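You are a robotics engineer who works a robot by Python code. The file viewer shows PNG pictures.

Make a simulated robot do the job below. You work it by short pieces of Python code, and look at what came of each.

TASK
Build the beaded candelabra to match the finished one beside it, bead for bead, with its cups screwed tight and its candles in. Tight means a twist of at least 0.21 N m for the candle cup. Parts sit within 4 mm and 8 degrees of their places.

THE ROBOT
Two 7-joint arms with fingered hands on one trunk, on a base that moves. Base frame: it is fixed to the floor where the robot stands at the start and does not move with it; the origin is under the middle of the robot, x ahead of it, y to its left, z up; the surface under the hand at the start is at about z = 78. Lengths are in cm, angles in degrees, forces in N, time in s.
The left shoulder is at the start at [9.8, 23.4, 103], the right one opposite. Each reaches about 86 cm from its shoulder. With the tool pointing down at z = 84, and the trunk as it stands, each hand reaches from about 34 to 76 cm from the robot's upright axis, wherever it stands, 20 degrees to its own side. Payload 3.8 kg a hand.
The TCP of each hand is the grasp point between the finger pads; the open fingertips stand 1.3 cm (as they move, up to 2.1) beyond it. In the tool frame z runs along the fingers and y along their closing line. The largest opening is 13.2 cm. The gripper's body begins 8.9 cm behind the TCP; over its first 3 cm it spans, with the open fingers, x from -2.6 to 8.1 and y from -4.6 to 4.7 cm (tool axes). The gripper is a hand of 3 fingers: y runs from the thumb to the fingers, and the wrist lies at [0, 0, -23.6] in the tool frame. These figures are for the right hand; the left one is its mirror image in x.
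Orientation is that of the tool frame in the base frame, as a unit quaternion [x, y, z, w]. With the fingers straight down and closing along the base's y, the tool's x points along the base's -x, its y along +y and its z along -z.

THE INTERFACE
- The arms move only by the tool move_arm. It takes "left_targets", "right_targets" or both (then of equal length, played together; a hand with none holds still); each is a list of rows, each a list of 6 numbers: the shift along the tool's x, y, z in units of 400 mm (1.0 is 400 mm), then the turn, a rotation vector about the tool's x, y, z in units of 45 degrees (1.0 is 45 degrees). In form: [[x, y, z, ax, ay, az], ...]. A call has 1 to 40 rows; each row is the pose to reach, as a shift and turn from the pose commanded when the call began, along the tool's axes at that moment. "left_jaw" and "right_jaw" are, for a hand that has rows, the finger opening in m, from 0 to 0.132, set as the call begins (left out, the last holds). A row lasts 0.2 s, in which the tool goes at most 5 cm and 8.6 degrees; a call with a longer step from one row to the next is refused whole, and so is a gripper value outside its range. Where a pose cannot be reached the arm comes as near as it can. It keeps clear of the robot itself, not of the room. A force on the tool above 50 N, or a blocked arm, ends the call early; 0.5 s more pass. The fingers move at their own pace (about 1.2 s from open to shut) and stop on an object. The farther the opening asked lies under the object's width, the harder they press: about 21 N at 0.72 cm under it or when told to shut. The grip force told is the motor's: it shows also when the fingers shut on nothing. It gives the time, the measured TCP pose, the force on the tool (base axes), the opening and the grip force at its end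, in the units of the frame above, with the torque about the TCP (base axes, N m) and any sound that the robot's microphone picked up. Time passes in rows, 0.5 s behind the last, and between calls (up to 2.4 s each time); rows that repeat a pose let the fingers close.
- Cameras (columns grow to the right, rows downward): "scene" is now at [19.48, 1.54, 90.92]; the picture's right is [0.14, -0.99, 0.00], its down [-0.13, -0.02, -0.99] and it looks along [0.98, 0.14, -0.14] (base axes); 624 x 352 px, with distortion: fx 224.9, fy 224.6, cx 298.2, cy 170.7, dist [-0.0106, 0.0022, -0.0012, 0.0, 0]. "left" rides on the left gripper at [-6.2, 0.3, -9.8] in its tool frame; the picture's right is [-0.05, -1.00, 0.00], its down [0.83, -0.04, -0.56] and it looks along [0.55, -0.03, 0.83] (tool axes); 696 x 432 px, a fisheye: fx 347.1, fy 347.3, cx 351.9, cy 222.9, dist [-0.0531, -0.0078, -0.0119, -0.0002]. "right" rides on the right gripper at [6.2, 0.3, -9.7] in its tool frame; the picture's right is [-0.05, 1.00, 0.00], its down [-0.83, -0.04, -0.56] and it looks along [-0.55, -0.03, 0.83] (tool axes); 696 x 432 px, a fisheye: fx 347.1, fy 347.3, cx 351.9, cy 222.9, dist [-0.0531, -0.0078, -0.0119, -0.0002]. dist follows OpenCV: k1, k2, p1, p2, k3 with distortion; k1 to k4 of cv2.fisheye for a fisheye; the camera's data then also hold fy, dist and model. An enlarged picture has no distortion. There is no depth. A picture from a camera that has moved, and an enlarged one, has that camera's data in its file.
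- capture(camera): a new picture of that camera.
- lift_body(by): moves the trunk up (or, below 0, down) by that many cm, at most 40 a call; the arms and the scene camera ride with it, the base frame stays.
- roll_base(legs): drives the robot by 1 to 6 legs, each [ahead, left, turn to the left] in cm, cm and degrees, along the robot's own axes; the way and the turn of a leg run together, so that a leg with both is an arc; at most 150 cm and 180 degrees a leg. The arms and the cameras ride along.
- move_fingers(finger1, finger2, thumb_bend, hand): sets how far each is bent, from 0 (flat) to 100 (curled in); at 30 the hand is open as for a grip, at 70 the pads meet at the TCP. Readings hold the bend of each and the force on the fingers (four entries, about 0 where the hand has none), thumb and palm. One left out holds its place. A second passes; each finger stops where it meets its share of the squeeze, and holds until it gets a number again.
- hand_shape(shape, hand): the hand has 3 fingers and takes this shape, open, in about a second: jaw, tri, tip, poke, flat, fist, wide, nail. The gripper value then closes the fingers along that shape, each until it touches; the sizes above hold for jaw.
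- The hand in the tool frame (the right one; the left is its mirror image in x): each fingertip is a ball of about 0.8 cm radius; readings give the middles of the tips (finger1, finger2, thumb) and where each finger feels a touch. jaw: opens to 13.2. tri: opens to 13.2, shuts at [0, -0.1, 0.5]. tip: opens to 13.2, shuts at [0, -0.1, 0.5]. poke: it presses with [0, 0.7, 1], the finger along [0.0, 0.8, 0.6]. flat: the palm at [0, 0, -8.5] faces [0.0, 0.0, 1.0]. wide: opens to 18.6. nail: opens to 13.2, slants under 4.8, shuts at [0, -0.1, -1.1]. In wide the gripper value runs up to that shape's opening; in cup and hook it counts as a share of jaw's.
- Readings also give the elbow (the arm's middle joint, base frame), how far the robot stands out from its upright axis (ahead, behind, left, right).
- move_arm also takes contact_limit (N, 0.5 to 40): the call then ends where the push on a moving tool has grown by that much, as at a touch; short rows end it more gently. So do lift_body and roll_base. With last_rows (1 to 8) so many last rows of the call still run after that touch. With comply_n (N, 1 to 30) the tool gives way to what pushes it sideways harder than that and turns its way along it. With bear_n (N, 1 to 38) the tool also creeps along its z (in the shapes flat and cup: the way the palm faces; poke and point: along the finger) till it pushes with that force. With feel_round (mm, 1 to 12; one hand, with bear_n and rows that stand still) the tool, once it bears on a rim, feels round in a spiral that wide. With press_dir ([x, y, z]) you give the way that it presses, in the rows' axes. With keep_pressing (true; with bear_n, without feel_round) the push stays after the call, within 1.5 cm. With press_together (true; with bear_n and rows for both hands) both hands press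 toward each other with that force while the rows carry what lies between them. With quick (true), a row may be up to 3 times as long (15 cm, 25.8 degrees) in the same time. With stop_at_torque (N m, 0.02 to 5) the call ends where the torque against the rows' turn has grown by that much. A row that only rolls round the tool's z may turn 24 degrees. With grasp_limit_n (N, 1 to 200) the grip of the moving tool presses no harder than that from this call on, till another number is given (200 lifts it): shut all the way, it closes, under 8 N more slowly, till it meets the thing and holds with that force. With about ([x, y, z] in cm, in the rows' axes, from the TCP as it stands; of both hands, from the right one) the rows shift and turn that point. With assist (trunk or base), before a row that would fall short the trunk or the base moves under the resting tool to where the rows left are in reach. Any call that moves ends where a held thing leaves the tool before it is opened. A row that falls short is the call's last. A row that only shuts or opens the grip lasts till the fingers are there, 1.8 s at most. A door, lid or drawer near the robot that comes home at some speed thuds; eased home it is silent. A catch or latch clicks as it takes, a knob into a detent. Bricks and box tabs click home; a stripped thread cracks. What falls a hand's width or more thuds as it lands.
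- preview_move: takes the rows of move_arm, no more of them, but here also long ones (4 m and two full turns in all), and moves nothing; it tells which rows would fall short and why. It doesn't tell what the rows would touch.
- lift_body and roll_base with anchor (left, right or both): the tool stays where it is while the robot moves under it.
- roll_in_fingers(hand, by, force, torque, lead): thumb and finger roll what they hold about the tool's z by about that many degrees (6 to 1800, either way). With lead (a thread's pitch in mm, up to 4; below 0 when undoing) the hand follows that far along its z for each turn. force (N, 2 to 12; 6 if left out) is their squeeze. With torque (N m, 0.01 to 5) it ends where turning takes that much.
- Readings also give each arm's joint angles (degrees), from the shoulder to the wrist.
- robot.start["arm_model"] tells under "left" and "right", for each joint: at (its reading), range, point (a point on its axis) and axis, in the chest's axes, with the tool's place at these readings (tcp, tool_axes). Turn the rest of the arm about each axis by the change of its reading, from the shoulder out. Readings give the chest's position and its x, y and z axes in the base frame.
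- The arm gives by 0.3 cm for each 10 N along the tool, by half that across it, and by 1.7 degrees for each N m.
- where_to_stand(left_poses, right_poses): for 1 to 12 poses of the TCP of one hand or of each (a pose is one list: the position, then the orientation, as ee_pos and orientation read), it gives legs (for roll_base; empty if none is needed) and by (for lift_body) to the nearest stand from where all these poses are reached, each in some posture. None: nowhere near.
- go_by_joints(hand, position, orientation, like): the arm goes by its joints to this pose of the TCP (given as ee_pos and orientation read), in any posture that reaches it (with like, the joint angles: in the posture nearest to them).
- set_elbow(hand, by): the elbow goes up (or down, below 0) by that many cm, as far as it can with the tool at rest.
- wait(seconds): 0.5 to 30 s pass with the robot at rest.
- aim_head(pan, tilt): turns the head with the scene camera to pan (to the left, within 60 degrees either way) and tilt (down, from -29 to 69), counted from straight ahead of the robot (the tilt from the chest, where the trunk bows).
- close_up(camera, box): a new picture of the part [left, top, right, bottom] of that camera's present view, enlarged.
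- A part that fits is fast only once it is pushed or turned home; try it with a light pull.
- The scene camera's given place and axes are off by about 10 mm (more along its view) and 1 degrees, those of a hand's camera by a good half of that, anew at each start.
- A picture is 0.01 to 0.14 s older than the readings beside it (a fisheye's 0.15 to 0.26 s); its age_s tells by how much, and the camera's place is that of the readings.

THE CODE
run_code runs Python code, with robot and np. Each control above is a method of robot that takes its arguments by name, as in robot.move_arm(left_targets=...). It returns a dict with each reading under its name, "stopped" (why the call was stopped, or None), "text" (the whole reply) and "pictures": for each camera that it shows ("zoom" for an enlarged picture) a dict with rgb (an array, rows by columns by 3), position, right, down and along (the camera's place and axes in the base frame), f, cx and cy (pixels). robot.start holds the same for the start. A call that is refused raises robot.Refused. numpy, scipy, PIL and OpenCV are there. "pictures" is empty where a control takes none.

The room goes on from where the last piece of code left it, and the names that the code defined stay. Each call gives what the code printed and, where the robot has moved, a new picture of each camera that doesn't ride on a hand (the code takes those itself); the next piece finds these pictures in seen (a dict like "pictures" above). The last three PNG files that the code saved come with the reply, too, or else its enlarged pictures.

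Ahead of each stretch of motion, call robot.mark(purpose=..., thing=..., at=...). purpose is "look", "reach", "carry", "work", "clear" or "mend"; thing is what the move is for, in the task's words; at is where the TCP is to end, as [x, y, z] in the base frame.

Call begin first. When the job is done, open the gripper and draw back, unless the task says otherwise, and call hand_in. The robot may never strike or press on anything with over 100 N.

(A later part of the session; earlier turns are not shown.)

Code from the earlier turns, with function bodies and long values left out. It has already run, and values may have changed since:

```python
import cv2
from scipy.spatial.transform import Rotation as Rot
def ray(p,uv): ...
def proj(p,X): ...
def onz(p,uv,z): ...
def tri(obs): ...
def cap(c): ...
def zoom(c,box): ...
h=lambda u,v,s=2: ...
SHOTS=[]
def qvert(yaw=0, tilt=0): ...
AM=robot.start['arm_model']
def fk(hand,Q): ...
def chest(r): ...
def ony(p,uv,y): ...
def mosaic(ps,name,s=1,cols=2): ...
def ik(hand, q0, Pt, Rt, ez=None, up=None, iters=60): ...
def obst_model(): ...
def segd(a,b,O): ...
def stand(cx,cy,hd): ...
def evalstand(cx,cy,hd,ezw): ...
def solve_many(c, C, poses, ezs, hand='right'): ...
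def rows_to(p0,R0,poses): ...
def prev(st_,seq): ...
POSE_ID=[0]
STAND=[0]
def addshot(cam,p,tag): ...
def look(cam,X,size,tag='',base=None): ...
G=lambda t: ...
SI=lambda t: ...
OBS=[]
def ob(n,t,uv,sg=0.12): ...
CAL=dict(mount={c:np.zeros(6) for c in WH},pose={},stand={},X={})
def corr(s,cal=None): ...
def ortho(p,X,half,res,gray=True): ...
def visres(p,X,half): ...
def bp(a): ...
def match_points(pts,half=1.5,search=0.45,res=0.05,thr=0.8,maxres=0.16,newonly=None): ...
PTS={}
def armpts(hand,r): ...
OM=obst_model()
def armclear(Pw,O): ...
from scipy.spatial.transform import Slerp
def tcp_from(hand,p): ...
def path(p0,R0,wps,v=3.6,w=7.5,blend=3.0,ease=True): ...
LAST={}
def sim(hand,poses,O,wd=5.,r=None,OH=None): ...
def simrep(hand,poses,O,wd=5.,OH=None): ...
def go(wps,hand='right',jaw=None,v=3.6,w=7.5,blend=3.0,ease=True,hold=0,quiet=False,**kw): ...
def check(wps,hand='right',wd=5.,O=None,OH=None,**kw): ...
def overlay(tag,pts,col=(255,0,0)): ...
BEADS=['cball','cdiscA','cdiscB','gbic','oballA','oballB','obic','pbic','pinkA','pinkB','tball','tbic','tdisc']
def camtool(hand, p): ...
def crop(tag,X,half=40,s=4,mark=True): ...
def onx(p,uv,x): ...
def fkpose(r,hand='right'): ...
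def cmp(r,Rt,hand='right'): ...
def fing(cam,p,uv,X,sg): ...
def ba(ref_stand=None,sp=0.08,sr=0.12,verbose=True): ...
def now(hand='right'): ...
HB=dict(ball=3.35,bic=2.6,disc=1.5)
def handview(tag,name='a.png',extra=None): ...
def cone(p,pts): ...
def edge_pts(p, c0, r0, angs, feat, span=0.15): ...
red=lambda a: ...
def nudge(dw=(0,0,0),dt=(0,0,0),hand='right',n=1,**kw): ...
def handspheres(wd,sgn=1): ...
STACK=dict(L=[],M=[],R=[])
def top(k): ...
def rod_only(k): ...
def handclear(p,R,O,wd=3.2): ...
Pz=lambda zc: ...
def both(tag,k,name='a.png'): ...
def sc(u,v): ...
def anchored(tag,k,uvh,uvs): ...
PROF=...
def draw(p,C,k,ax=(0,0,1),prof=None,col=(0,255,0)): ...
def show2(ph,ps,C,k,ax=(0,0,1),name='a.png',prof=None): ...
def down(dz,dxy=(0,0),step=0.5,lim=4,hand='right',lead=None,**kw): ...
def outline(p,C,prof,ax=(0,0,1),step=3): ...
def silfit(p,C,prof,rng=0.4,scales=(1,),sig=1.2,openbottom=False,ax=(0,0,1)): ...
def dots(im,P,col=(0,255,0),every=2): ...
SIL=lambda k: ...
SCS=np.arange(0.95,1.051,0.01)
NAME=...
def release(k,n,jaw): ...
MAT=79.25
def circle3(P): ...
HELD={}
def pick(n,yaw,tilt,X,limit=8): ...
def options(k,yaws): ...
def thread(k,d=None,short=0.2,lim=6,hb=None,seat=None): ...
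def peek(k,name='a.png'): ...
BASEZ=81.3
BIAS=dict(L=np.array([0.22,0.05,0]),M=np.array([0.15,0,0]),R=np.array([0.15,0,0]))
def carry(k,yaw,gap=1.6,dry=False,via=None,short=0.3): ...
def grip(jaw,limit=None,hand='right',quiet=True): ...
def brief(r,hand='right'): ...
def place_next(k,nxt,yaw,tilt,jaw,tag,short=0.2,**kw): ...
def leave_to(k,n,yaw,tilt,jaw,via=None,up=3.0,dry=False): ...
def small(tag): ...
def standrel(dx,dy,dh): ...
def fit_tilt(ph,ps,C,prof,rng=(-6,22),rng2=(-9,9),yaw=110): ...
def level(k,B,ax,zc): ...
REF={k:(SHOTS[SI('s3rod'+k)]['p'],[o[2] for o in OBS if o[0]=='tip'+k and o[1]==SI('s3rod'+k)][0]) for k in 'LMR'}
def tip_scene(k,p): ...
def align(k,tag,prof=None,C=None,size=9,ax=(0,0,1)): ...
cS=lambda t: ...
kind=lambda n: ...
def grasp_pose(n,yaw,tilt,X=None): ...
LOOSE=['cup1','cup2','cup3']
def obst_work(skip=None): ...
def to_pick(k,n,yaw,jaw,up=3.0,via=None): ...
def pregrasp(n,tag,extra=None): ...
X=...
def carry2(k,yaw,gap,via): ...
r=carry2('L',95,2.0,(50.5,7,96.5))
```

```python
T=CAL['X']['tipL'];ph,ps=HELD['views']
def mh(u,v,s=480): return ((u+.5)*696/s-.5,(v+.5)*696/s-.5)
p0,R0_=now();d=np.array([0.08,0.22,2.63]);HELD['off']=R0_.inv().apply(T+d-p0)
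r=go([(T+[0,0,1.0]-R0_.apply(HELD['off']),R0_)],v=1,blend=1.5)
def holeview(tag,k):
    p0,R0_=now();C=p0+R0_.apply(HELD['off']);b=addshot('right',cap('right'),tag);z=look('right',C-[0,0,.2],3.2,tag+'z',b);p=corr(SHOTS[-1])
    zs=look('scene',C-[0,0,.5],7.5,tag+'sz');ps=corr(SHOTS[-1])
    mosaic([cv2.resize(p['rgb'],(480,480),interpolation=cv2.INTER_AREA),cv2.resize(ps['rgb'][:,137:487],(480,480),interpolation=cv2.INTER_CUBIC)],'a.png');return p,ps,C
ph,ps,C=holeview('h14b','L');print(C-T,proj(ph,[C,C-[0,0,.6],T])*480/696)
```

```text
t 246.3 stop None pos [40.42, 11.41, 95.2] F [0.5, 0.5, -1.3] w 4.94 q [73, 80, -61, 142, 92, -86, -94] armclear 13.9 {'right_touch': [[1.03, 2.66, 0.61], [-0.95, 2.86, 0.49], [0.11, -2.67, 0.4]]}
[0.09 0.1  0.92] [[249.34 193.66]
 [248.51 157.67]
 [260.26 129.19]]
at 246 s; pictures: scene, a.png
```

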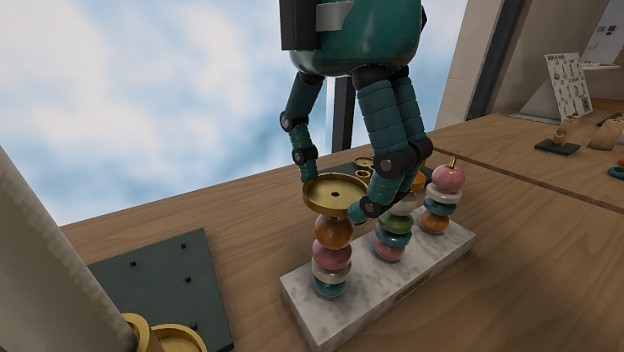

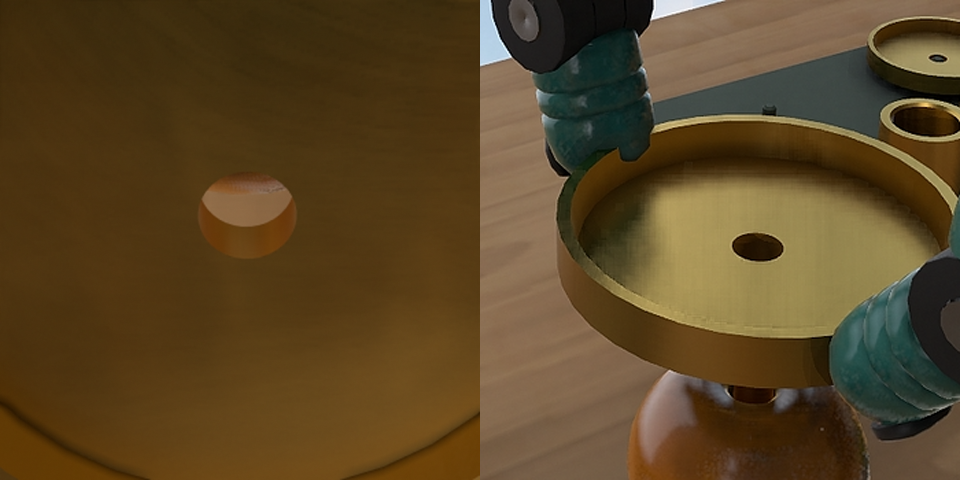

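```python
A=np.array([T[0],T[1],top('L')-HB['ball']/2])
P,_=outline(ph,A,SIL('ball'));P=P*480/696;i=np.argsort(-P[:,1])[:1];print('ball far edge predicted',P[i])
ms=lambda u,v:((u-480+.5)*350/480-.5+137,(v+.5)*350/480-.5)
ut,_,qt,Pt=silfit(ps,A,SIL('ball'),0.3);print('scene anchor',ut-proj(ps,A)[0],qt,'rod',(proj(ps,T-[0,0,1.2])[0]-[137,0])*480/350+[480,0])
H,e=tri([(ph,mh(247,215)),(ps,ms(757.5,246.5))]);print(H-T,e)
zb=look('right',T-[0,0,6],13,'h14c');pz=corr(SHOTS[-1]);im=pz['rgb'].copy();z_=BASEZ
for n in STACK['L']:
    hh=HB[kind(n)];dots(im,outline(pz,np.array([T[0],T[1],z_+hh/2]),SIL(kind(n)))[0],(0,255,0),3);z_+=hh
mosaic([im[:400,100:600],dots(ps['rgb'].copy(),outline(ps,A,SIL('ball'))[0],(0,255,0),2)[:,137:487]],'a.png')
```

```text
ball far edge predicted [[252.93 187.72]]
scene anchor [-5.88 -2.63] 0.2882136838855081 rod [760.12 366.19]
[0.07 0.19 1.03] [array([ 6.3, -4.6]), array([-1.9, -0.8])]
at 246 s; pictures: a.png
```

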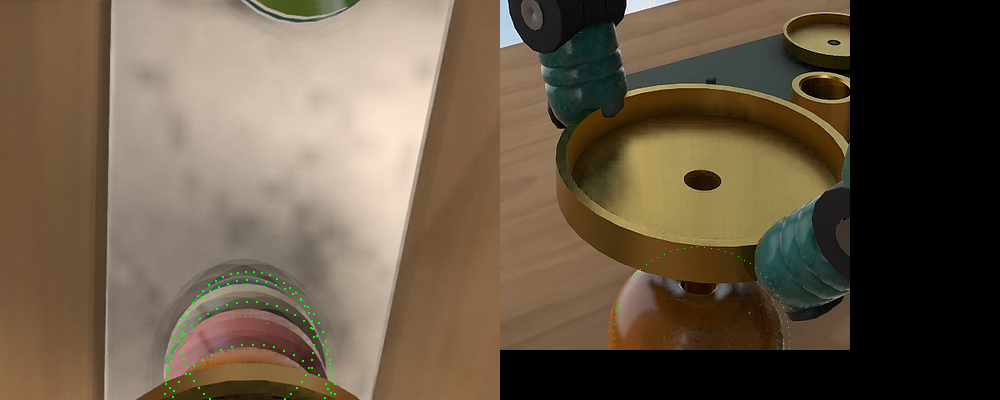

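```python
r=down(1.7,(0.03,-0.1),step=0.25,lim=3,lead=0.25)
ph,ps,C=holeview('h14d','L')
```

```text
t 248.1 stop None pos [40.48, 11.27, 93.63] F [0.1, 1.1, 0.2] w 4.94 q [72, 80, -63, 142, 88, -84, -94] armclear 13.3 {'right_touch': [[0.99, 2.7, 0.55], [-0.92, 2.79, 0.54], [0.09, -2.69, 0.36]]}
   went [ 0.05 -0.12 -1.64] ff [4.2, 3.7, 0.0, 0.1, 7.4, 0.0]
at 248 s; pictures: scene, a.png
```

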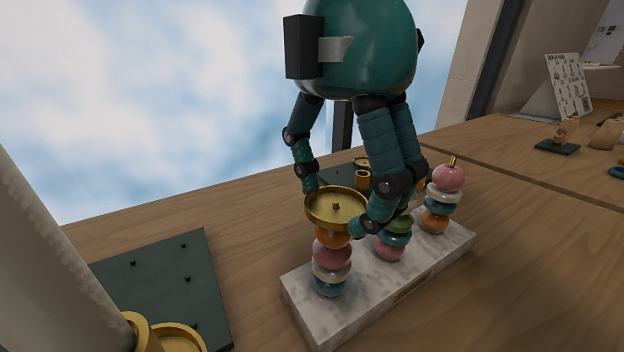

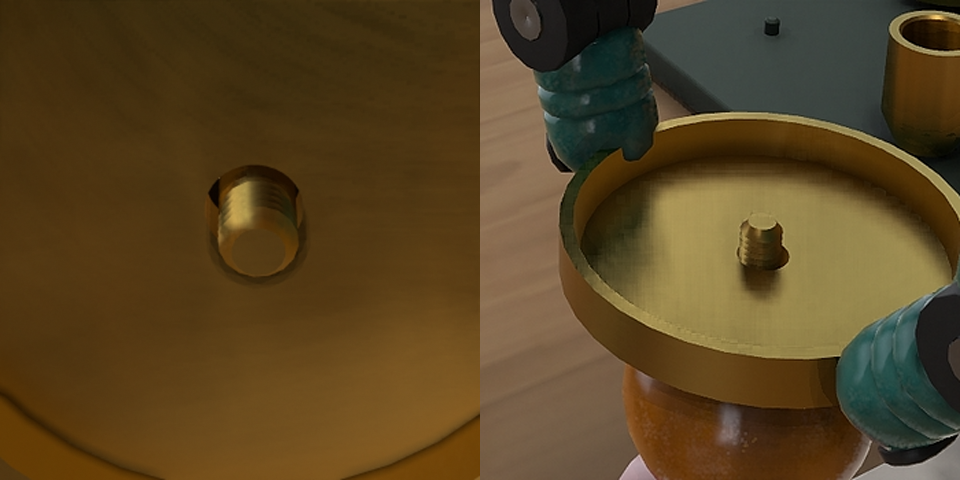

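```python
WREF={}
for n in PTS:
    if n[0]=='w' and n in CAL['X']:
        os_=[o for o in OBS if o[0]==n and SHOTS[o[1]]['cam']=='right']
        if os_:
            o=min(os_,key=lambda o:visres(corr(SHOTS[o[1]]),CAL['X'][n],1) or 9);p=corr(SHOTS[o[1]]);X_=CAL['X'][n];Xo=onz(p,o[2],X_[2])[0]
            WREF[n]=(X_.copy(),bp(ortho(p,Xo,1.95,0.05))[9:-9,9:-9])
def marble_shift(p):
    S=[]
    for n,(X_,Tm) in WREF.items():
        if visres(p,X_,1.6) is None: continue
        M=cv2.matchTemplate(bp(ortho(p,X_,1.95,0.05)),Tm,cv2.TM_CCOEFF_NORMED);y,x=np.unravel_index(M.argmax(),M.shape)
        if M[y,x]>0.7 and 0<x<18 and 0<y<18:
            S.append(np.array([x-9+(M[y,x+1]-M[y,x-1])/2/(2*M[y,x]-M[y,x+1]-M[y,x-1]),y-9+(M[y+1,x]-M[y-1,x])/2/(2*M[y,x]-M[y+1,x]-M[y-1,x])])*0.05)
    return (np.median(S,0),len(S),np.std(S,0)) if S else (None,0,None)
for t in('h14c','h14z','h5','h4','h2','h1','h8','h9b'): print(t,marble_shift(cS(t)))
# where the rod tips lie in the marble's frame, from views that showed them
for t,k in(('h2','L'),('h4','L'),('h5','L'),('h1','M'),('h8','M'),('h9','R'),('h9b','R')):
    s_=marble_shift(cS(t))[0]
    if s_ is not None:
        p=cS(t+'z');p['position']=p['position']-np.r_[s_,0];T_=CAL['X']['tip'+k];ut,_,qt,_=silfit(p,T_,PROF['tip'],0.3,sig=0.9,openbottom=True);print(t,k,onz(p,ut,T_[2])[0]-T_,round(float(qt),2))
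release('L','pan1',6.3)
r=to_pick('L','pan2',0,6.3)
if r: X=pregrasp('pan2','p15',small('p15'))
```

```text
h14c (array([0.  , 0.14]), 6, array([0.01, 0.02]))
h14z (array([-0.04,  0.12]), 1, array([0., 0.]))
h5 (None, 0, None)
h4 (array([-0.02,  0.24]), 1, array([0., 0.]))
h2 (array([0.01, 0.07]), 1, array([0., 0.]))
h1 (array([ 0.12, -0.  ]), 6, array([0.09, 0.07]))
h8 (None, 0, None)
h9b (array([0.07, 0.18]), 3, array([0.04, 0.02]))
h2 L [-0.02  0.01  0.  ] 0.82
h4 L [ 0.09 -0.17  0.  ] 0.79
h1 M [ 0.06 -0.03  0.  ] 0.77
h9 R [-0.02  0.08  0.  ] 0.89
h9b R [-0.13 -0.08  0.  ] 0.84
sim rows 19 err 0.00 arm 13.6 hand 2.6 q [ 58.  86. -70.  73. 100. -68. -79.] elbow [ 34.1 -21.9 118.3]
preview: every row is in reach
t 253.6 stop None pos [61.74, -19.26, 83.99] F [-0.4, 0.7, -0.3] w 6.2 q [57, 86, -68, 74, 100, -68, -79] armclear 24.5 
pan2 seen [ 61.82 -19.12  79.84] diff [ 0.02  0.18 -0.01] scale 1.02 q 0.82
at 254 s; pictures: scene, a.png
```

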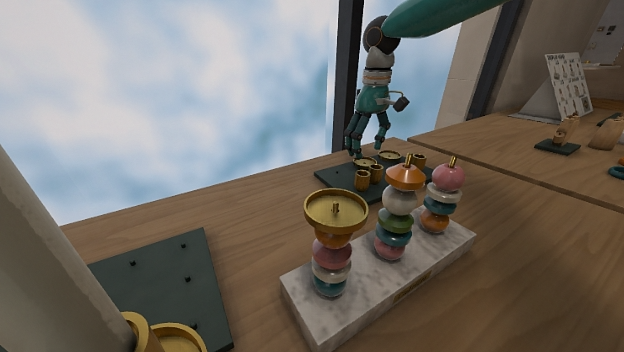

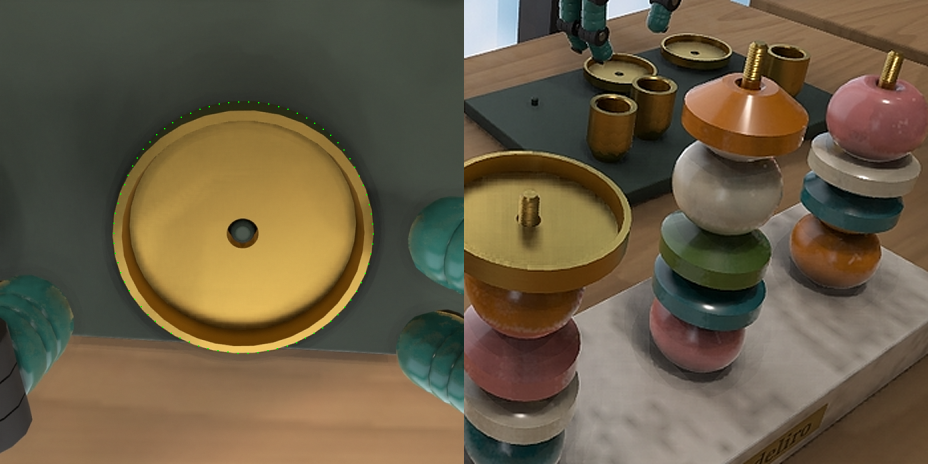

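```python
def align2(k,tag,size=10):
    T=CAL['X']['tip'+k];p0,R0_=now();C=p0+R0_.apply(HELD['off']);prof=SIL(kind(HELD['n']))
    b=addshot('right',cap('right'),tag);f=R0_.apply([1,0,0]);look('right',np.r_[T[:2]+3*f[:2],BASEZ],14,tag+'m',b);sh,nn,sd=marble_shift(corr(SHOTS[-1]))
    look('right',C-[0,0,1.6],size+1,tag+'z',b);ph=corr(SHOTS[-1])
    if sh is not None: ph['position']=ph['position']-np.r_[sh,0]
    s=addshot('scene',cap('scene'),tag+'s');look('scene',(C+T)/2+[0,0,.2],size,tag+'sz',s);ps=corr(SHOTS[-1])
    ut,qt=tip_scene(k,ps);ut2,_,qt2,_=silfit(ps,T,PROF['tip'],0.3,sig=0.9,openbottom=True);print('marble',sh,nn,sd,'tip',(ut-proj(ps,T)[0]).round(1),round(qt,2),(ut2-proj(ps,T)[0]).round(1),round(float(qt2),2))
    if qt<0.45: ut=ut2
    d=ray(ps,ut)[0];v=T-ps['position'];ps['position']=ps['position']+(v-(v@d)*d);ims=[];ob_=[]
    for p in(ph,ps):
        ub,s_,qb,Pb=silfit(p,C,prof,0.5,SCS);im=dots(p['rgb'].copy(),Pb);ob_.append((p,ub));print('  fit q %.2f s %.2f'%(qb,s_),end='')
        if p is ps: dots(im,outline(p,T,PROF['tip'])[0],(255,0,0),4)
        else:
            z_=BASEZ
            for n in STACK[k]:
                if n in BEADS:
                    hh=HB[kind(n)];dots(im,outline(p,np.array([T[0],T[1],z_+hh/2]),SIL(kind(n)))[0],(255,0,0),4);z_+=hh
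        ims.append(im)
    B,e=tri(ob_);print(' offset',B-T,'expected',C-T,'res',np.round(e,1).tolist())
    cx_=int(np.clip((ub[0]+ut[0])/2-175,0,274))
    mosaic([cv2.resize(ims[0],(520,520),interpolation=cv2.INTER_AREA),cv2.resize(ims[1][:,cx_:cx_+350],(520,520),interpolation=cv2.INTER_CUBIC)],'a.png');HELD['d']=B-T;HELD['views']=(ph,ps);return B-T
r=pick('pan2',0,0,X)
r=carry2('R',80,1.7,(50,-12,96))
if r: d=align2('R','h15',11)
```

```text
at [ 0.09 -0.17  0.06] None [0.0, 0.0, 0.1, 0.0, 0.0, 0.1]
grip w 4.94 ff [2.9, 1.9, 0.1, 0.0, 4.8, 0.0] touch [[1.01, 2.76, 0.52], [-0.93, 2.65, 0.49], [0.11, -2.69, 0.34]] off [0.04 0.18 0.97]
sim rows 19 err 0.00 arm 24.4 hand 3.3 q [  56.  122.  -68.  141.   96.  -60. -123.] elbow [ 19.3 -24.5 132. ]
preview: every row is in reach
t 260.0 stop None pos [39.13, -7.62, 96.57] F [0.0, -0.3, -0.5] w 4.91 q [62, 126, -67, 140, 103, -64, -126] armclear 24.3 {'right_touch': [[0.95, 2.73, 0.56], [-0.96, 2.67, 0.5], [0.12, -2.67, 0.39]]}
marble None 0 None tip [-5.1  0.9] 0.43 [-4.1  0.9] 0.74
  fit q 0.74 s 1.02  fit q 0.63 s 0.99 offset [ 0.17 -0.09  2.38] expected [0.11 0.02 2.38] res [[-1.5, 0.9], [1.6, 0.6]]
at 260 s; pictures: scene, a.png
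```

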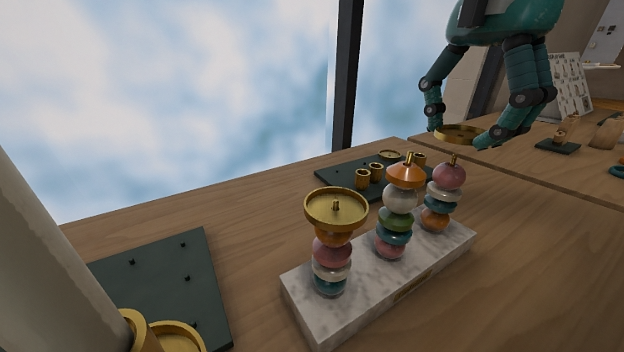

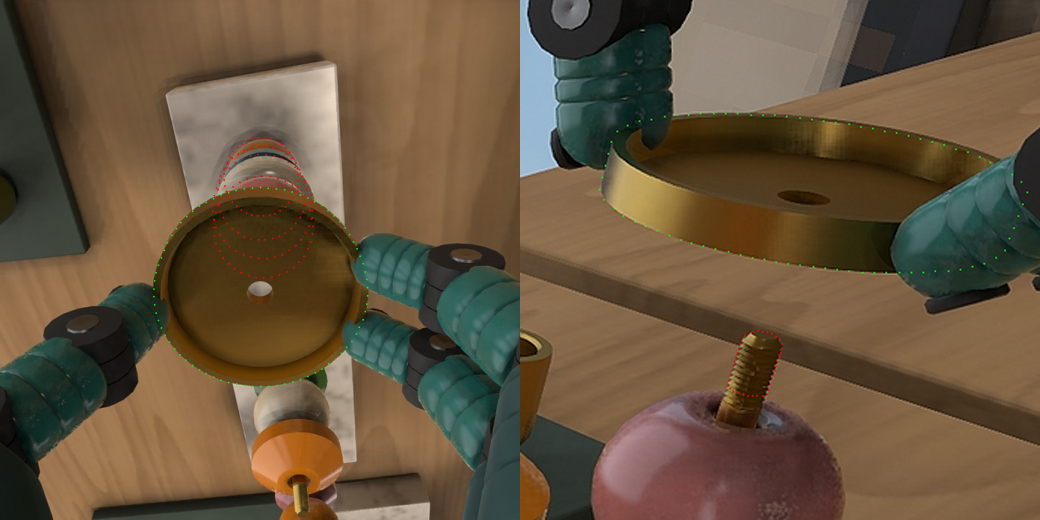

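```python
def stack_shift(p,k,cover):
    T=CAL['X']['tip'+k];z_=BASEZ;L=[]
    for n in STACK[k]:
        if n in BEADS or n.startswith('pan'):
            hh=HB[kind(n)];C=np.array([T[0],T[1],z_+hh/2]);P,N=outline(p,C,SIL(kind(n)));c=proj(p,[C,C+[1,0,0],C+[0,1,0]]);L.append((P,N,c[1:]-c[0]));z_+=hh
    PP=[];NN=[];JJ=[]
    for i,(P,N,J) in enumerate(L):
        for u,n_ in zip(P,N):
            if all(cv2.pointPolygonTest(Q.astype(np.float32),tuple(map(float,u)),True)<-5 for Q in [x[0] for x in L[i+1:]]+cover) and 8<u[0]<688 and 8<u[1]<688: PP.append(u);NN.append(n_);JJ.append(J)
    P,N,J=map(np.array,(PP,NN,JJ))
    a=np.log(p['rgb'].astype(np.float32)+12);f=cv2.GaussianBlur(np.stack([a.mean(2)*0.6,1.5*(a[...,0]-a[...,1]),1.5*(a[...,1]-a[...,2])],2),(0,0),1.3);gx=cv2.Sobel(f,cv2.CV_32F,1,0)/8;gy=cv2.Sobel(f,cv2.CV_32F,0,1)/8
    g=np.arange(-.35,.351,.0125);D=np.stack(np.meshgrid(g,g),2).reshape(-1,2);Q=(P[None]+np.einsum('dk,nkj->dnj',D,J)).astype(np.float32)
    X=cv2.remap(gx,Q[...,0],Q[...,1],cv2.INTER_LINEAR);Y=cv2.remap(gy,Q[...,0],Q[...,1],cv2.INTER_LINEAR)
    gg=np.maximum(np.linalg.norm(X*N[None,:,0,None]+Y*N[None,:,1,None],axis=2)-np.linalg.norm(-X*N[None,:,1,None]+Y*N[None,:,0,None],axis=2),0);s=(gg/(gg+.03)).mean(1);i=s.argmax()
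    return D[i],s[i],Q[i]
def align2(k,tag,size=10):
    T=CAL['X']['tip'+k];p0,R0_=now();C=p0+R0_.apply(HELD['off']);prof=SIL(kind(HELD['n']))
    b=addshot('right',cap('right'),tag);f=R0_.apply([1,0,0]);look('right',np.r_[T[:2]+3*f[:2],BASEZ],14,tag+'m',b);sh,nn,sd=marble_shift(corr(SHOTS[-1]))
    look('right',T-[0,0,4],9,tag+'k',b);pk_=corr(SHOTS[-1]);s2_,q2,Q=stack_shift(pk_,k,[outline(pk_,C,prof)[0]])
    print('marble',sh,nn,'stack',s2_,round(float(q2),2),len(Q));use=[x for x in(sh if nn>=2 else None,s2_ if q2>0.45 else None) if x is not None]
    look('right',C-[0,0,1.0],size-2,tag+'z',b);ph=corr(SHOTS[-1])
    if use: ph['position']=ph['position']-np.r_[np.mean(use,0),0]
    s=addshot('scene',cap('scene'),tag+'s');look('scene',(C+T)/2+[0,0,.2],size,tag+'sz',s);ps=corr(SHOTS[-1])
    ut,qt=tip_scene(k,ps);ut2,_,qt2,_=silfit(ps,T,PROF['tip'],0.3,sig=0.9,openbottom=True);print('tip',(ut-proj(ps,T)[0]).round(1),round(qt,2),(ut2-proj(ps,T)[0]).round(1),round(float(qt2),2),end='')
    ut=ut2 if qt<0.4 else((ut+ut2)/2 if np.linalg.norm(ut-ut2)<2.5 else ut)
    d=ray(ps,ut)[0];v=T-ps['position'];ps['position']=ps['position']+(v-(v@d)*d);ims=[];ob_=[]
    for p in(ph,ps):
        ub,s_,qb,Pb=silfit(p,C,prof,0.5,SCS);im=dots(p['rgb'].copy(),Pb);ob_.append((p,ub));print('  fit q %.2f s %.2f'%(qb,s_),end='')
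        if p is ps: dots(im,outline(p,T,PROF['tip'])[0],(255,0,0),4)
        ims.append(im)
    B,e=tri(ob_);print('\noffset',B-T,'expected',C-T,'res',np.round(e,1).tolist())
    cx_=int(np.clip((ub[0]+ut[0])/2-175,0,274));rs=lambda a:cv2.resize(a,(400,400),interpolation=cv2.INTER_AREA)
    mosaic([rs(dots(pk_['rgb'].copy(),Q,(255,0,0),2)),rs(ims[0]),cv2.resize(ims[1][:,cx_:cx_+350],(400,400),interpolation=cv2.INTER_CUBIC)],'a.png',cols=3);HELD['d']=B-T;HELD['views']=(ph,ps);return B-T
d=align2('R','h15',11)
```

```text
marble None 0 stack [-0.1   0.13] 0.66 234
tip [-5.1  0.9] 0.43 [-4.1  0.9] 0.74  fit q 0.73 s 1.03  fit q 0.63 s 0.99
offset [ 0.24 -0.21  2.36] expected [0.11 0.02 2.38] res [[-0.2, 0.1], [0.2, 0.1]]
at 260 s; pictures: a.png
```

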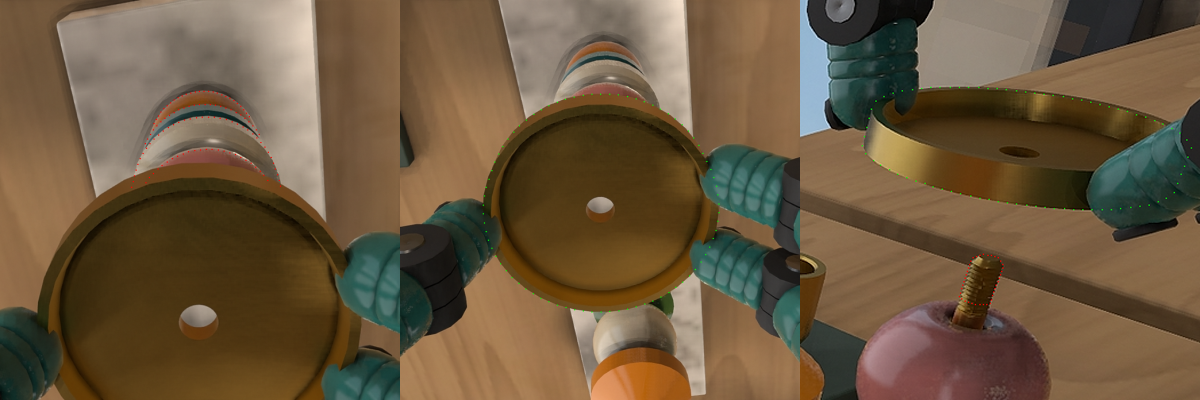

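```python
r=down(d[2]-0.6+1.39-0.12,-d[:2],step=0.3,lim=3,lead=0.8)
ph,ps,C=holeview('h15d','R')
```

```text
t 262.7 stop None pos [38.82, -7.46, 93.63] F [0.5, 0.6, -0.3] w 4.91 q [59, 123, -69, 141, 97, -60, -123] armclear 24.3 {'right_touch': [[0.97, 2.8, 0.44], [-0.94, 2.56, 0.52], [0.05, -2.68, 0.38]]}
   went [-0.26  0.18 -2.95] ff [4.3, 3.3, 0.0, 0.1, 7.8, 0.1]
at 263 s; pictures: scene, a.png
```

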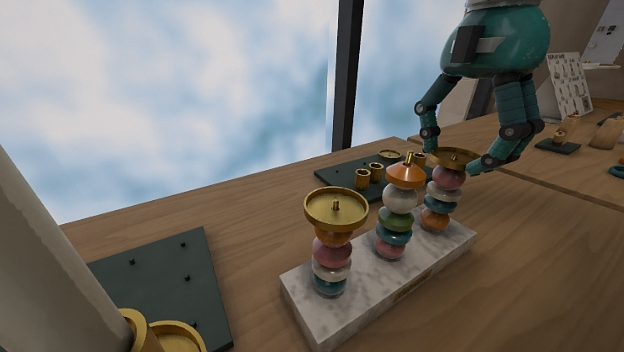

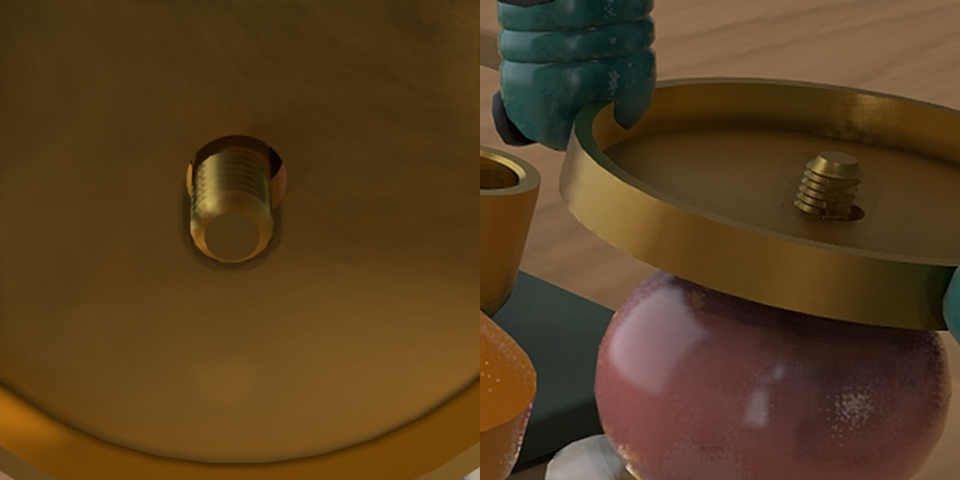

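```python
release('R','pan2',6.3)
r=to_pick('R','pan3',0,6.3)
if r: X=pregrasp('pan3','p16',small('p16'))
```

```text
sim rows 17 err 0.00 arm 24.3 hand 2.8 q [ 55.  87. -70.  60. 107. -68. -95.] elbow [ 33.3 -22.6 117.9]
preview: every row is in reach
t 267.8 stop None pos [60.87, -27.94, 83.94] F [0.5, -0.3, 0.4] w 6.19 q [55, 88, -70, 60, 107, -68, -95] armclear 24.3 
pan3 seen [ 60.69 -27.78  79.89] diff [-0.11  0.12  0.04] scale 1.03 q 0.83
at 268 s; pictures: scene, a.png
```

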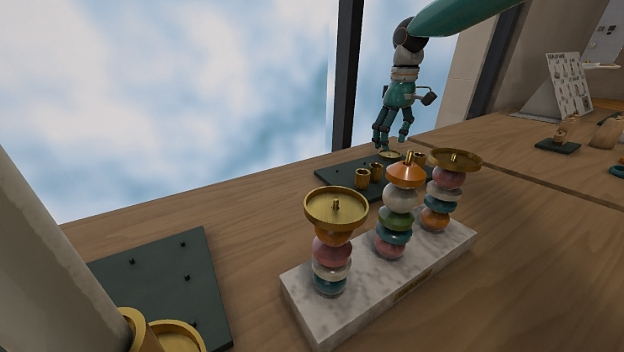

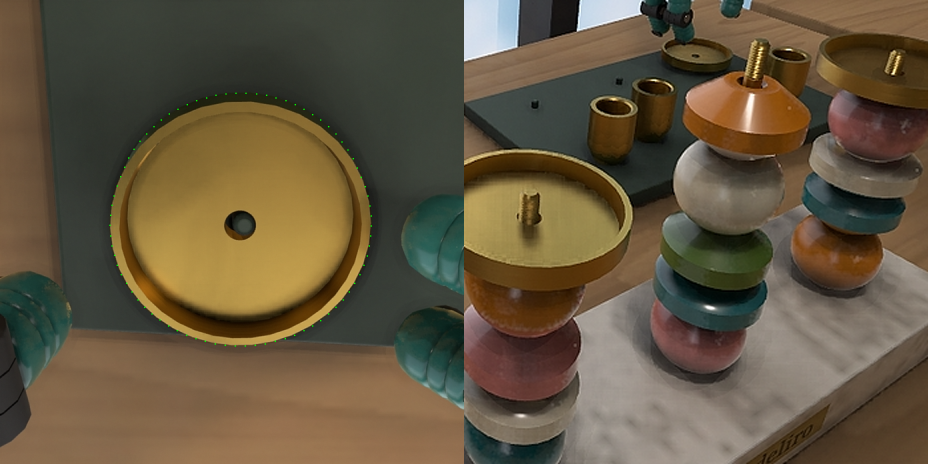

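```python
for t,n in(('p14z','pan1'),('p15z','pan2'),('p16z','pan3')):
    p=cS(t);C=np.r_[CAL['X'][n][:2],MAT+1.2];uv,s,q_,P=silfit(p,C,[(2.84,0)],0.5,np.arange(0.96,1.05,0.004));d_=ray(p,uv)[0];Xr=p['position']+d_*np.linalg.norm(C-p['position'])/s;print(n,round(s,3),round(float(q_),2),Xr,onz(p,uv,MAT+1.2)[0])
```

```text
pan1 1.004 0.86 [ 62.48 -10.9   80.42] [ 62.47 -10.9   80.45]
pan2 1.028 0.86 [ 61.61 -19.14  80.83] [ 61.78 -19.14  80.45]
pan3 1.032 0.85 [ 60.41 -27.78  80.81] [ 60.57 -27.78  80.45]
at 268 s; pictures: none, as the robot has not moved
```

```python
X=np.array([60.58,-27.78,79.9]);P,R=grasp_pose('pan3',0,0,X)
r=go([(P+[0,0,.05],R)],v=0.6,ease=False,contact_limit=3);print(r['right_finger forces'])
r=grip(0,8,quiet=False);p0,R0_=now();HELD.update(n='pan3',off=R0_.inv().apply(np.r_[X[:2],MAT+0.6]-p0),tilt=0);print(HELD['off'])
if r['right_width']>4.5 and r['right_width']<5.4:
    r=carry2('M',100,1.7,(51,-9,98.5))
    if r: d=align2('M','h16',11)
```

```text
t 269.3 stop None pos [60.75, -27.83, 81.06] F [0.3, -0.5, 0.8] w 6.19 q [53, 85, -70, 58, 107, -65, -96] armclear 24.4 
[0.1, 0.0, 0.1, 0.1, 0.0, 0.0]
t 270.4 stop None pos [60.76, -27.82, 81.07] F [-0.2, -0.4, 0.5] w 4.96 q [53, 85, -70, 58, 107, -65, -96] armclear 24.4 {'right_mean force': [0.03, -0.09, 0.13], 'right_touch': [[0.93, 2.65, 0.52], [-0.88, 2.7, 0.46], [0.14, -2.71, 0.34]]}
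tips [[1.18, 3.24, 0.47], [-1.21, 3.31, 0.46], [0.04, -3.4, 0.44]] ff [2.7, 1.9, 0.0, 0.1, 4.5, 0.1]
[0.06 0.04 1.22]
sim rows 21 err 0.02 arm 22.5 hand 5.1 q [  34.  101.  -22.  144.   98.  -82. -119.] elbow [ 27.4 -25.1 123.6]
preview: every row is in reach
t 274.8 stop None pos [39.81, 1.77, 99.35] F [0.0, 0.3, -0.7] w 4.89 q [64, 108, -49, 144, 105, -79, -122] armclear 24.1 {'right_touch': [[0.97, 2.66, 0.53], [-0.91, 2.74, 0.52], [0.13, -2.75, 0.37]]}
marble [0.04 0.17] 4 stack [0.11 0.14] 0.59 284
tip [-4.5  0.3] 0.87 [-4.5  3.8] 0.69  fit q 0.64 s 0.97  fit q 0.74 s 0.99
offset [ 0.15 -0.24  2.51] expected [ 0.28 -0.16  2.37] res [[1.0, -0.4], [-0.7, -0.2]]
at 275 s; pictures: scene, a.png
```

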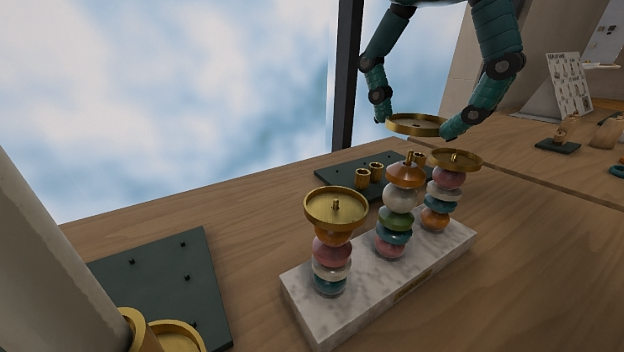

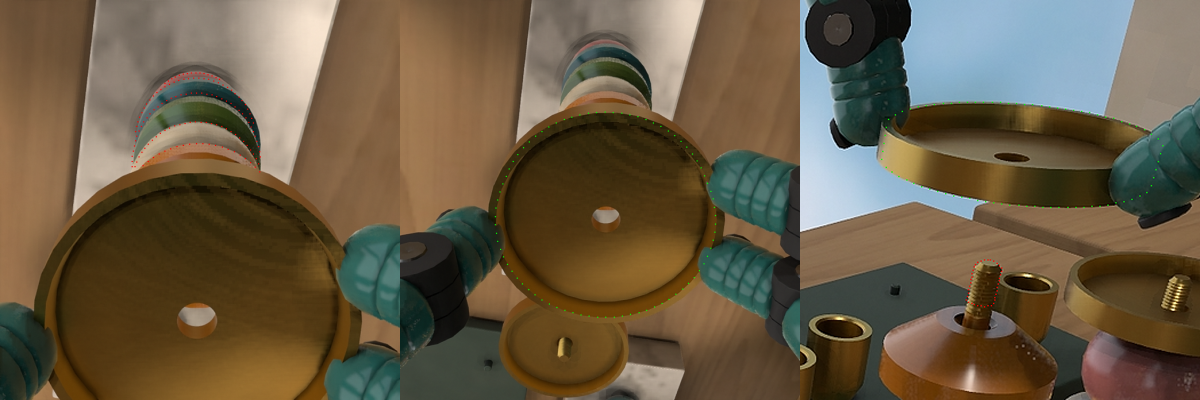

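```python
ph,ps=HELD['views'];T=CAL['X']['tipM'];C=T+d
def hole_fit(p,C,r_=0.37):
    return silfit(p,C,[(r_,0)],0.45,(0.95,1.0,1.05),sig=0.9)
u1=np.array(mh(206,220,400));u2,s_,q2,_=hole_fit(ps,C);print(u2,q2,proj(ps,C))
H,e=tri([(ph,u1),(ps,u2)]);print(H-T,e)
ub,s_,qb,Pb=silfit(ph,C,SIL('pan'),0.5,(1.01,1.02,1.03,1.04));us,_,_,_=silfit(ps,C,SIL('pan'),0.5,SCS);B,e=tri([(ph,ub),(ps,us)]);print(B-T,e,s_,qb)
dd=(H+B)/2-T
if np.linalg.norm((H-B)[:2])<0.15:
    r=down(B[2]-T[2]-0.6+1.42-0.12,-dd[:2],step=0.3,lim=3,lead=0.8)
    ph,ps,C=holeview('h16d','M')
```

```text
[352.83 137.36] 0.9312054978625677 [[352.74 137.02]]
[ 0.13 -0.23  2.51] [array([-0.4,  0.1]), array([0.2, 0.1])]
[ 0.15 -0.24  2.5 ] [array([-1. ,  0.4]), array([0.7, 0.2])] 1.03 0.63804567621308
t 277.5 stop None pos [39.61, 1.93, 96.22] F [0.2, -0.3, -0.1] w 4.9 q [34, 101, -22, 144, 98, -82, -119] armclear 22.4 {'right_touch': [[1.03, 2.7, 0.5], [-0.93, 2.69, 0.56], [0.08, -2.71, 0.36]]}
   went [-0.2   0.19 -3.22] ff [4.2, 3.4, 0.0, 0.0, 7.4, 0.0]
at 278 s; pictures: scene, a.png
```

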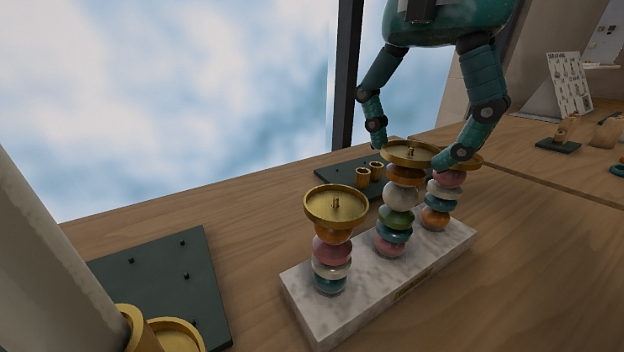

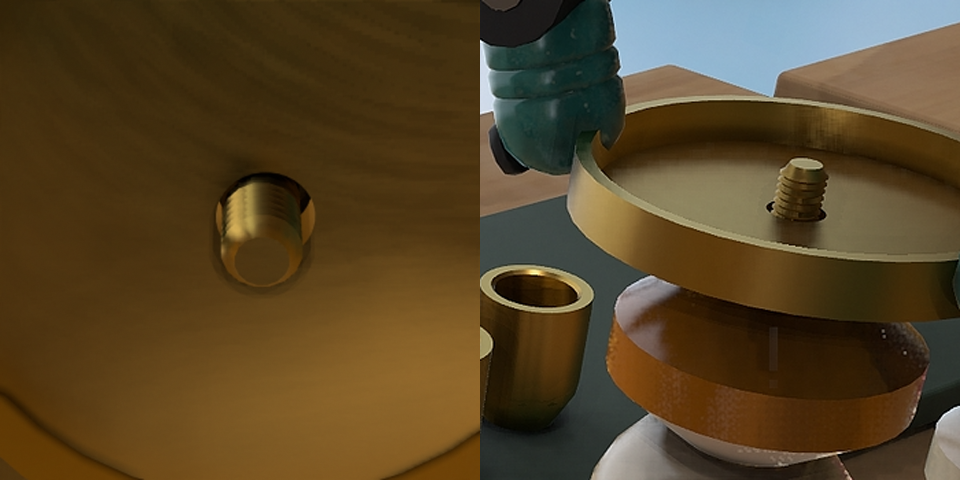

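```python
release('M','pan3',6.3)
print('candles',tri([(cS('zr7'),h(1335,1207)),(cS('l1candles'),(405,588)),(cS('zl3'),h(42,1193))]),tri([(cS('zr7'),h(1231,1290)),(cS('l1candles'),(358,477))]),tri([(cS('zr7'),h(1146,1361)),(cS('l1candles'),(299,333))]))
rl=LAST['r'];c,C=chest(rl);b0=np.array([*rl['robot x, y, heading'][:2],0]);h0=rl['robot x, y, heading'][2]
def virt(st_):
    Z=Rot.from_euler('z',st_[2]-h0,degrees=True);b1=np.array([st_[0],st_[1],0]);rv=dict(rl);rv['chest position']=b1+Z.apply(c-b0);rv['chest axes']=(Z.as_matrix()@C).T;return rv,Z,b1
def vtest(st_,hand,wps):
    rv,Z,b1=virt(st_);p0=np.array(rl[hand+'_ee_pos']);R0_=Rot.from_quat(rl[hand+'_orientation'])
    o=sim(hand,path(b1+Z.apply(p0-b0),Z*R0_,wps,v=4,blend=1),OM,2,r=rv);Q=np.array([x[3] for x in o]);lo_,hi_=np.array(AM[hand]['range']).T
    t=robot.preview_move(**{hand+'_targets':rows_to(p0,R0_,[(b0+Z.inv().apply(np.array(p)-b1),Z.inv()*R) for p,R in wps])})['text'].split(hand+' fingertips')[0].strip()
    print(f'   err {max(x[0] for x in o):.1f} arm {min(x[1] for x in o):.1f} hand {min(x[2] for x in o):.1f} min margins',np.minimum(Q-lo_,hi_-Q)[4:].min(0).round(),'end',Q[-1].round(),t[:170])
for st_ in[(5,14,-10),(7,13,-5),(6,16,-14),(8,12,-10)]:
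    print(st_);V=lambda y:qvert(y,0)
    for cx_,cy_,k in((49.5,69.2,'R'),(61.3,68.3,'M')):
        T=CAL['X']['tip'+k];zz=T[2]+14.5
        vtest(st_,'left',[((cx_,cy_,106),V(0)),((cx_,cy_,87),V(0)),((cx_,cy_,100),V(0)),((52,45,108),V(-20)),((49,T[1]+4,zz),V(-50)),((T[0],T[1],zz),V(-60)),((T[0],T[1],zz-4),V(-60))])
```

```text
candles (array([49.22, 67.  , 93.58]), [array([-1. ,  0.6]), array([-0.6,  1.7]), array([ 2.4, -0.7])]) (array([54.78, 66.64, 93.52]), [array([-0.9,  0.3]), array([-0.3,  1.1])]) (array([60.23, 65.99, 93.74]), [array([-1. ,  0.4]), array([-0.1,  2.1])])
(5, 14, -10)
   err 0.0 arm 4.4 hand 11.8 min margins [58. 33. 73. 35. 78. 11. 83.] end [109.  10. -65.  77. -86.  98. -50.] every row is in reach
   err 0.0 arm 4.7 hand 11.8 min margins [63. 49. 86. 35. 77.  8. 76.] end [104.  26. -61.  97. -82. 102. -45.] every row is in reach
(7, 13, -5)
   err 0.0 arm 4.6 hand 11.7 min margins [57. 29. 78. 35. 79. 11. 83.] end [110.   6. -65.  78. -85.  97. -50.] every row is in reach
   err 0.0 arm 4.9 hand 11.8 min margins [61. 45. 86. 35. 74.  9. 75.] end [106.  22. -61.  98. -82. 101. -45.] every row is in reach
(6, 16, -14)
   err 0.0 arm 4.1 hand 11.7 min margins [59. 25. 64. 30. 78. 11. 85.] end [109.  11. -65.  77. -86.  98. -47.] every row is in reach
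   err 0.0 arm 4.2 hand 11.8 min margins [63. 43. 83. 30. 82.  9. 83.] end [104.  26. -61.  98. -82. 102. -41.] every row is in reach
(8, 12, -10)
   err 0.0 arm 4.0 hand 11.7 min margins [59. 29. 67. 28. 80. 12. 79.] end [108.  13. -65.  87. -84.  98. -43.] every row is in reach
   err 0.0 arm 4.4 hand 11.8 min margins [63. 45. 85. 28. 80.  9. 76.] end [104.  28. -60. 106. -80. 101. -39.] every row is in reach
at 279 s; pictures: scene
```

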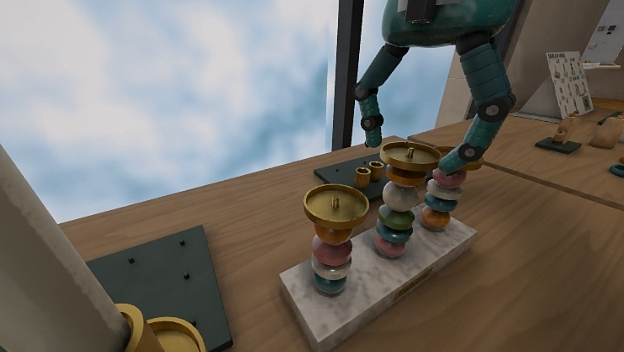

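```python
def grasp_pose(n,yaw,tilt,X=None):
    R=qvert(yaw,tilt);X=CAL['X'][n] if X is None else X
    return np.array([X[0],X[1],MAT+2.85])-R.apply([0.05,0.1,0.5]),R
p0,R0_=now();P,R=grasp_pose('cup1',86,0)
w=[(p0+[0,0,4.5],R0_,2.5),((50,-5,100),qvert(92,0)),(P+[0,0,10],R)]
o=check(w,OH=np.r_[OM,obst_work('M')],wd=6.3)
robot.mark(purpose='reach',thing='candle cup',at=[float(x) for x in P])
r=go(w)
def leg_to(x,y,hd):
    x0,y0,h0=LAST['r']['robot x, y, heading'];dh=hd-h0;a=np.radians(dh/2);v=Rot.from_euler('z',-(h0+dh/2),degrees=True).apply([x-x0,y-y0,0])*(a/np.sin(a) if abs(a)>1e-4 else 1);return [float(v[0]),float(v[1]),float(dh)]
leg=leg_to(5,14,-10);print(leg)
r=robot.roll_base(legs=[leg],anchor='right');brief(r);print(r['robot x, y, heading'],r['left_ee_pos'])
STAND[0]=3;POSE_ID[0]+=1
r=robot.aim_head(pan=-16,tilt=24);LAST['r']=r;print(r['head pan, tilt']);POSE_ID[0]+=1
```

```text
sim rows 11 err 0.00 arm 22.7 hand 5.6 q [  33.   93.  -27.  106.   92.  -84. -140.] elbow [ 28.9 -24.8 119.4]
preview: every row is in reach
t 281.3 stop None pos [54.44, -9.72, 92.59] F [0.3, -0.9, -0.1] w 6.24 q [33, 93, -28, 106, 92, -84, -140] armclear 24.7 
[-3.1072609229155517, -13.333402913695783, -21.8]
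t 284.8 stop None pos [54.47, -9.64, 92.67] F [0.5, 1.0, 1.0] w 6.24 q [75, 40, -50, 82, 73, -102, -136] armclear 36.9 
[4.96, 13.97, -10.0] [55.24, 42.52, 117.24]
[-16.0, 24.1]
at 286 s; pictures: scene
```

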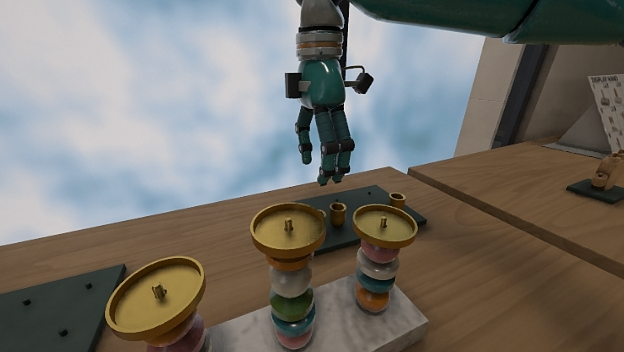

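```python
r=robot.hand_shape(shape='tip',hand='right');brief(r);print(r['right_fingertips'],r['right_bend']);POSE_ID[0]+=1
s4=addshot('scene',cap('scene'),'s4')
for k in'LMR': look('scene',CAL['X']['tip'+k],5,'s4rod'+k,s4)
look('scene',(39,-2,81.3),16,'s4work',s4)
L3=addshot('left',cap('left'),'L3');look('left',(41,2,83),26,'l3work',L3);look('left',(54,66,86),18,'l3cand',L3);look('left',(50,35,79),30,'l3mat',L3)
cs=[crop('s4rod'+k,CAL['X']['tip'+k],45,3) for k in 'LMR'];print([c[1] for c in cs])
mosaic([np.concatenate([c[0] for c in cs],1)],'a.png',cols=1)
mosaic([G('l3work'),G('l3cand')],'b.png',s=0.8)
```

```text
t 287.1 stop None pos [54.61, -9.55, 92.62] F [-0.9, 0.0, -1.0] w 13.16 q [74, 40, -50, 82, 73, -102, -136] armclear 36.8 
[[1.23, 7.32, 0.53], [-1.24, 7.19, 0.65], [0.0, -7.4, 0.45]] [30.0, 31.0, 31.0]
[(238, 243), (291, 186), (339, 176)]
at 287 s; pictures: scene, a.png, b.png
```

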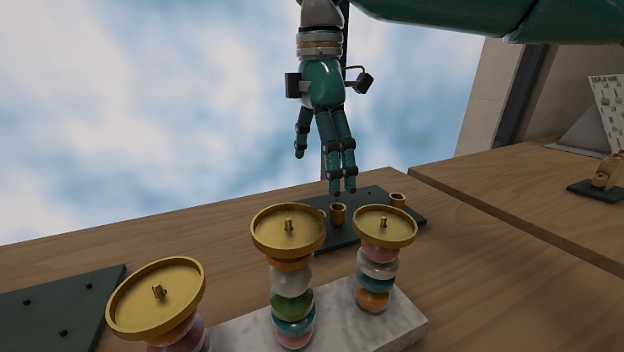

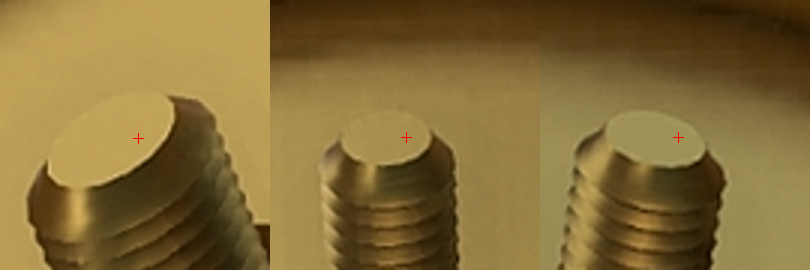

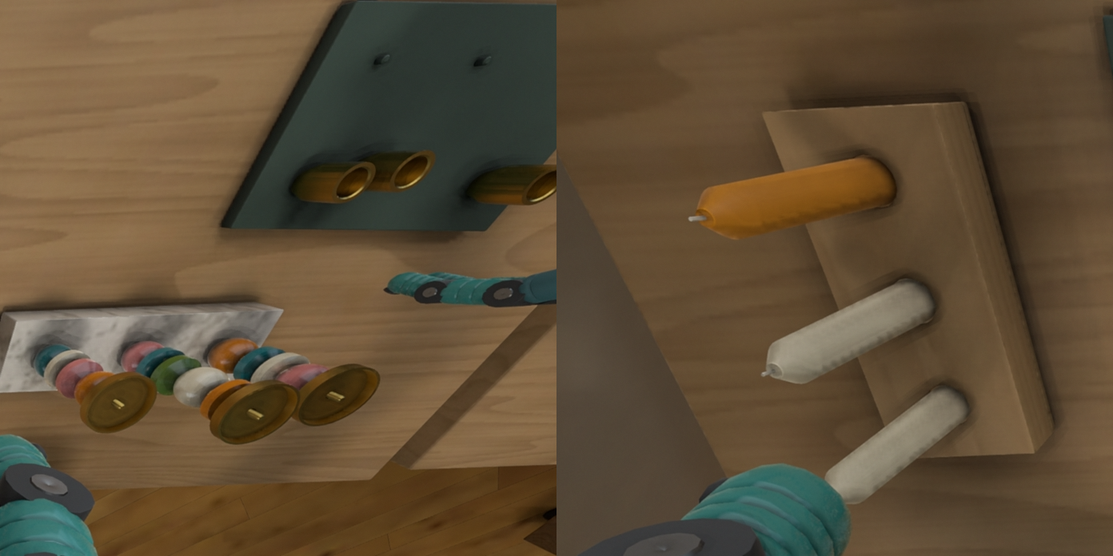

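```python
for k,(x0,y0),uv in zip('LMR',[(238,243),(291,186),(339,176)],[(111,138),(116,137),(114,138)]):
    u=np.array((x0+(uv[0]+.5)/3-.5,y0+(uv[1]+.5)/3-.5));ob('tip'+k,'s4rod'+k,u,0.03);REF[k]=(G('s4rod'+k),u)
P,R=grasp_pose('cup1',86,0)
r=go([(P+[0,0,3.2],R)],v=1.5,jaw=3.4,hold=1);print(r['right_fingertips'])
X=pregrasp('cup1','p17')
```

```text
t 289.2 stop None pos [54.54, -9.68, 85.74] F [-0.2, 0.1, 0.2] w 3.74 q [69, 38, -52, 79, 69, -95, -138] armclear 36.3 
[[1.34, 2.37, 0.49], [-1.2, 2.43, 0.52], [-0.01, -3.03, 0.43]]
cup1 seen [54.35 -9.62 81.28] diff [-0.05  0.14 -0.02] scale 1.02 q 0.72
at 289 s; pictures: scene, a.png
```

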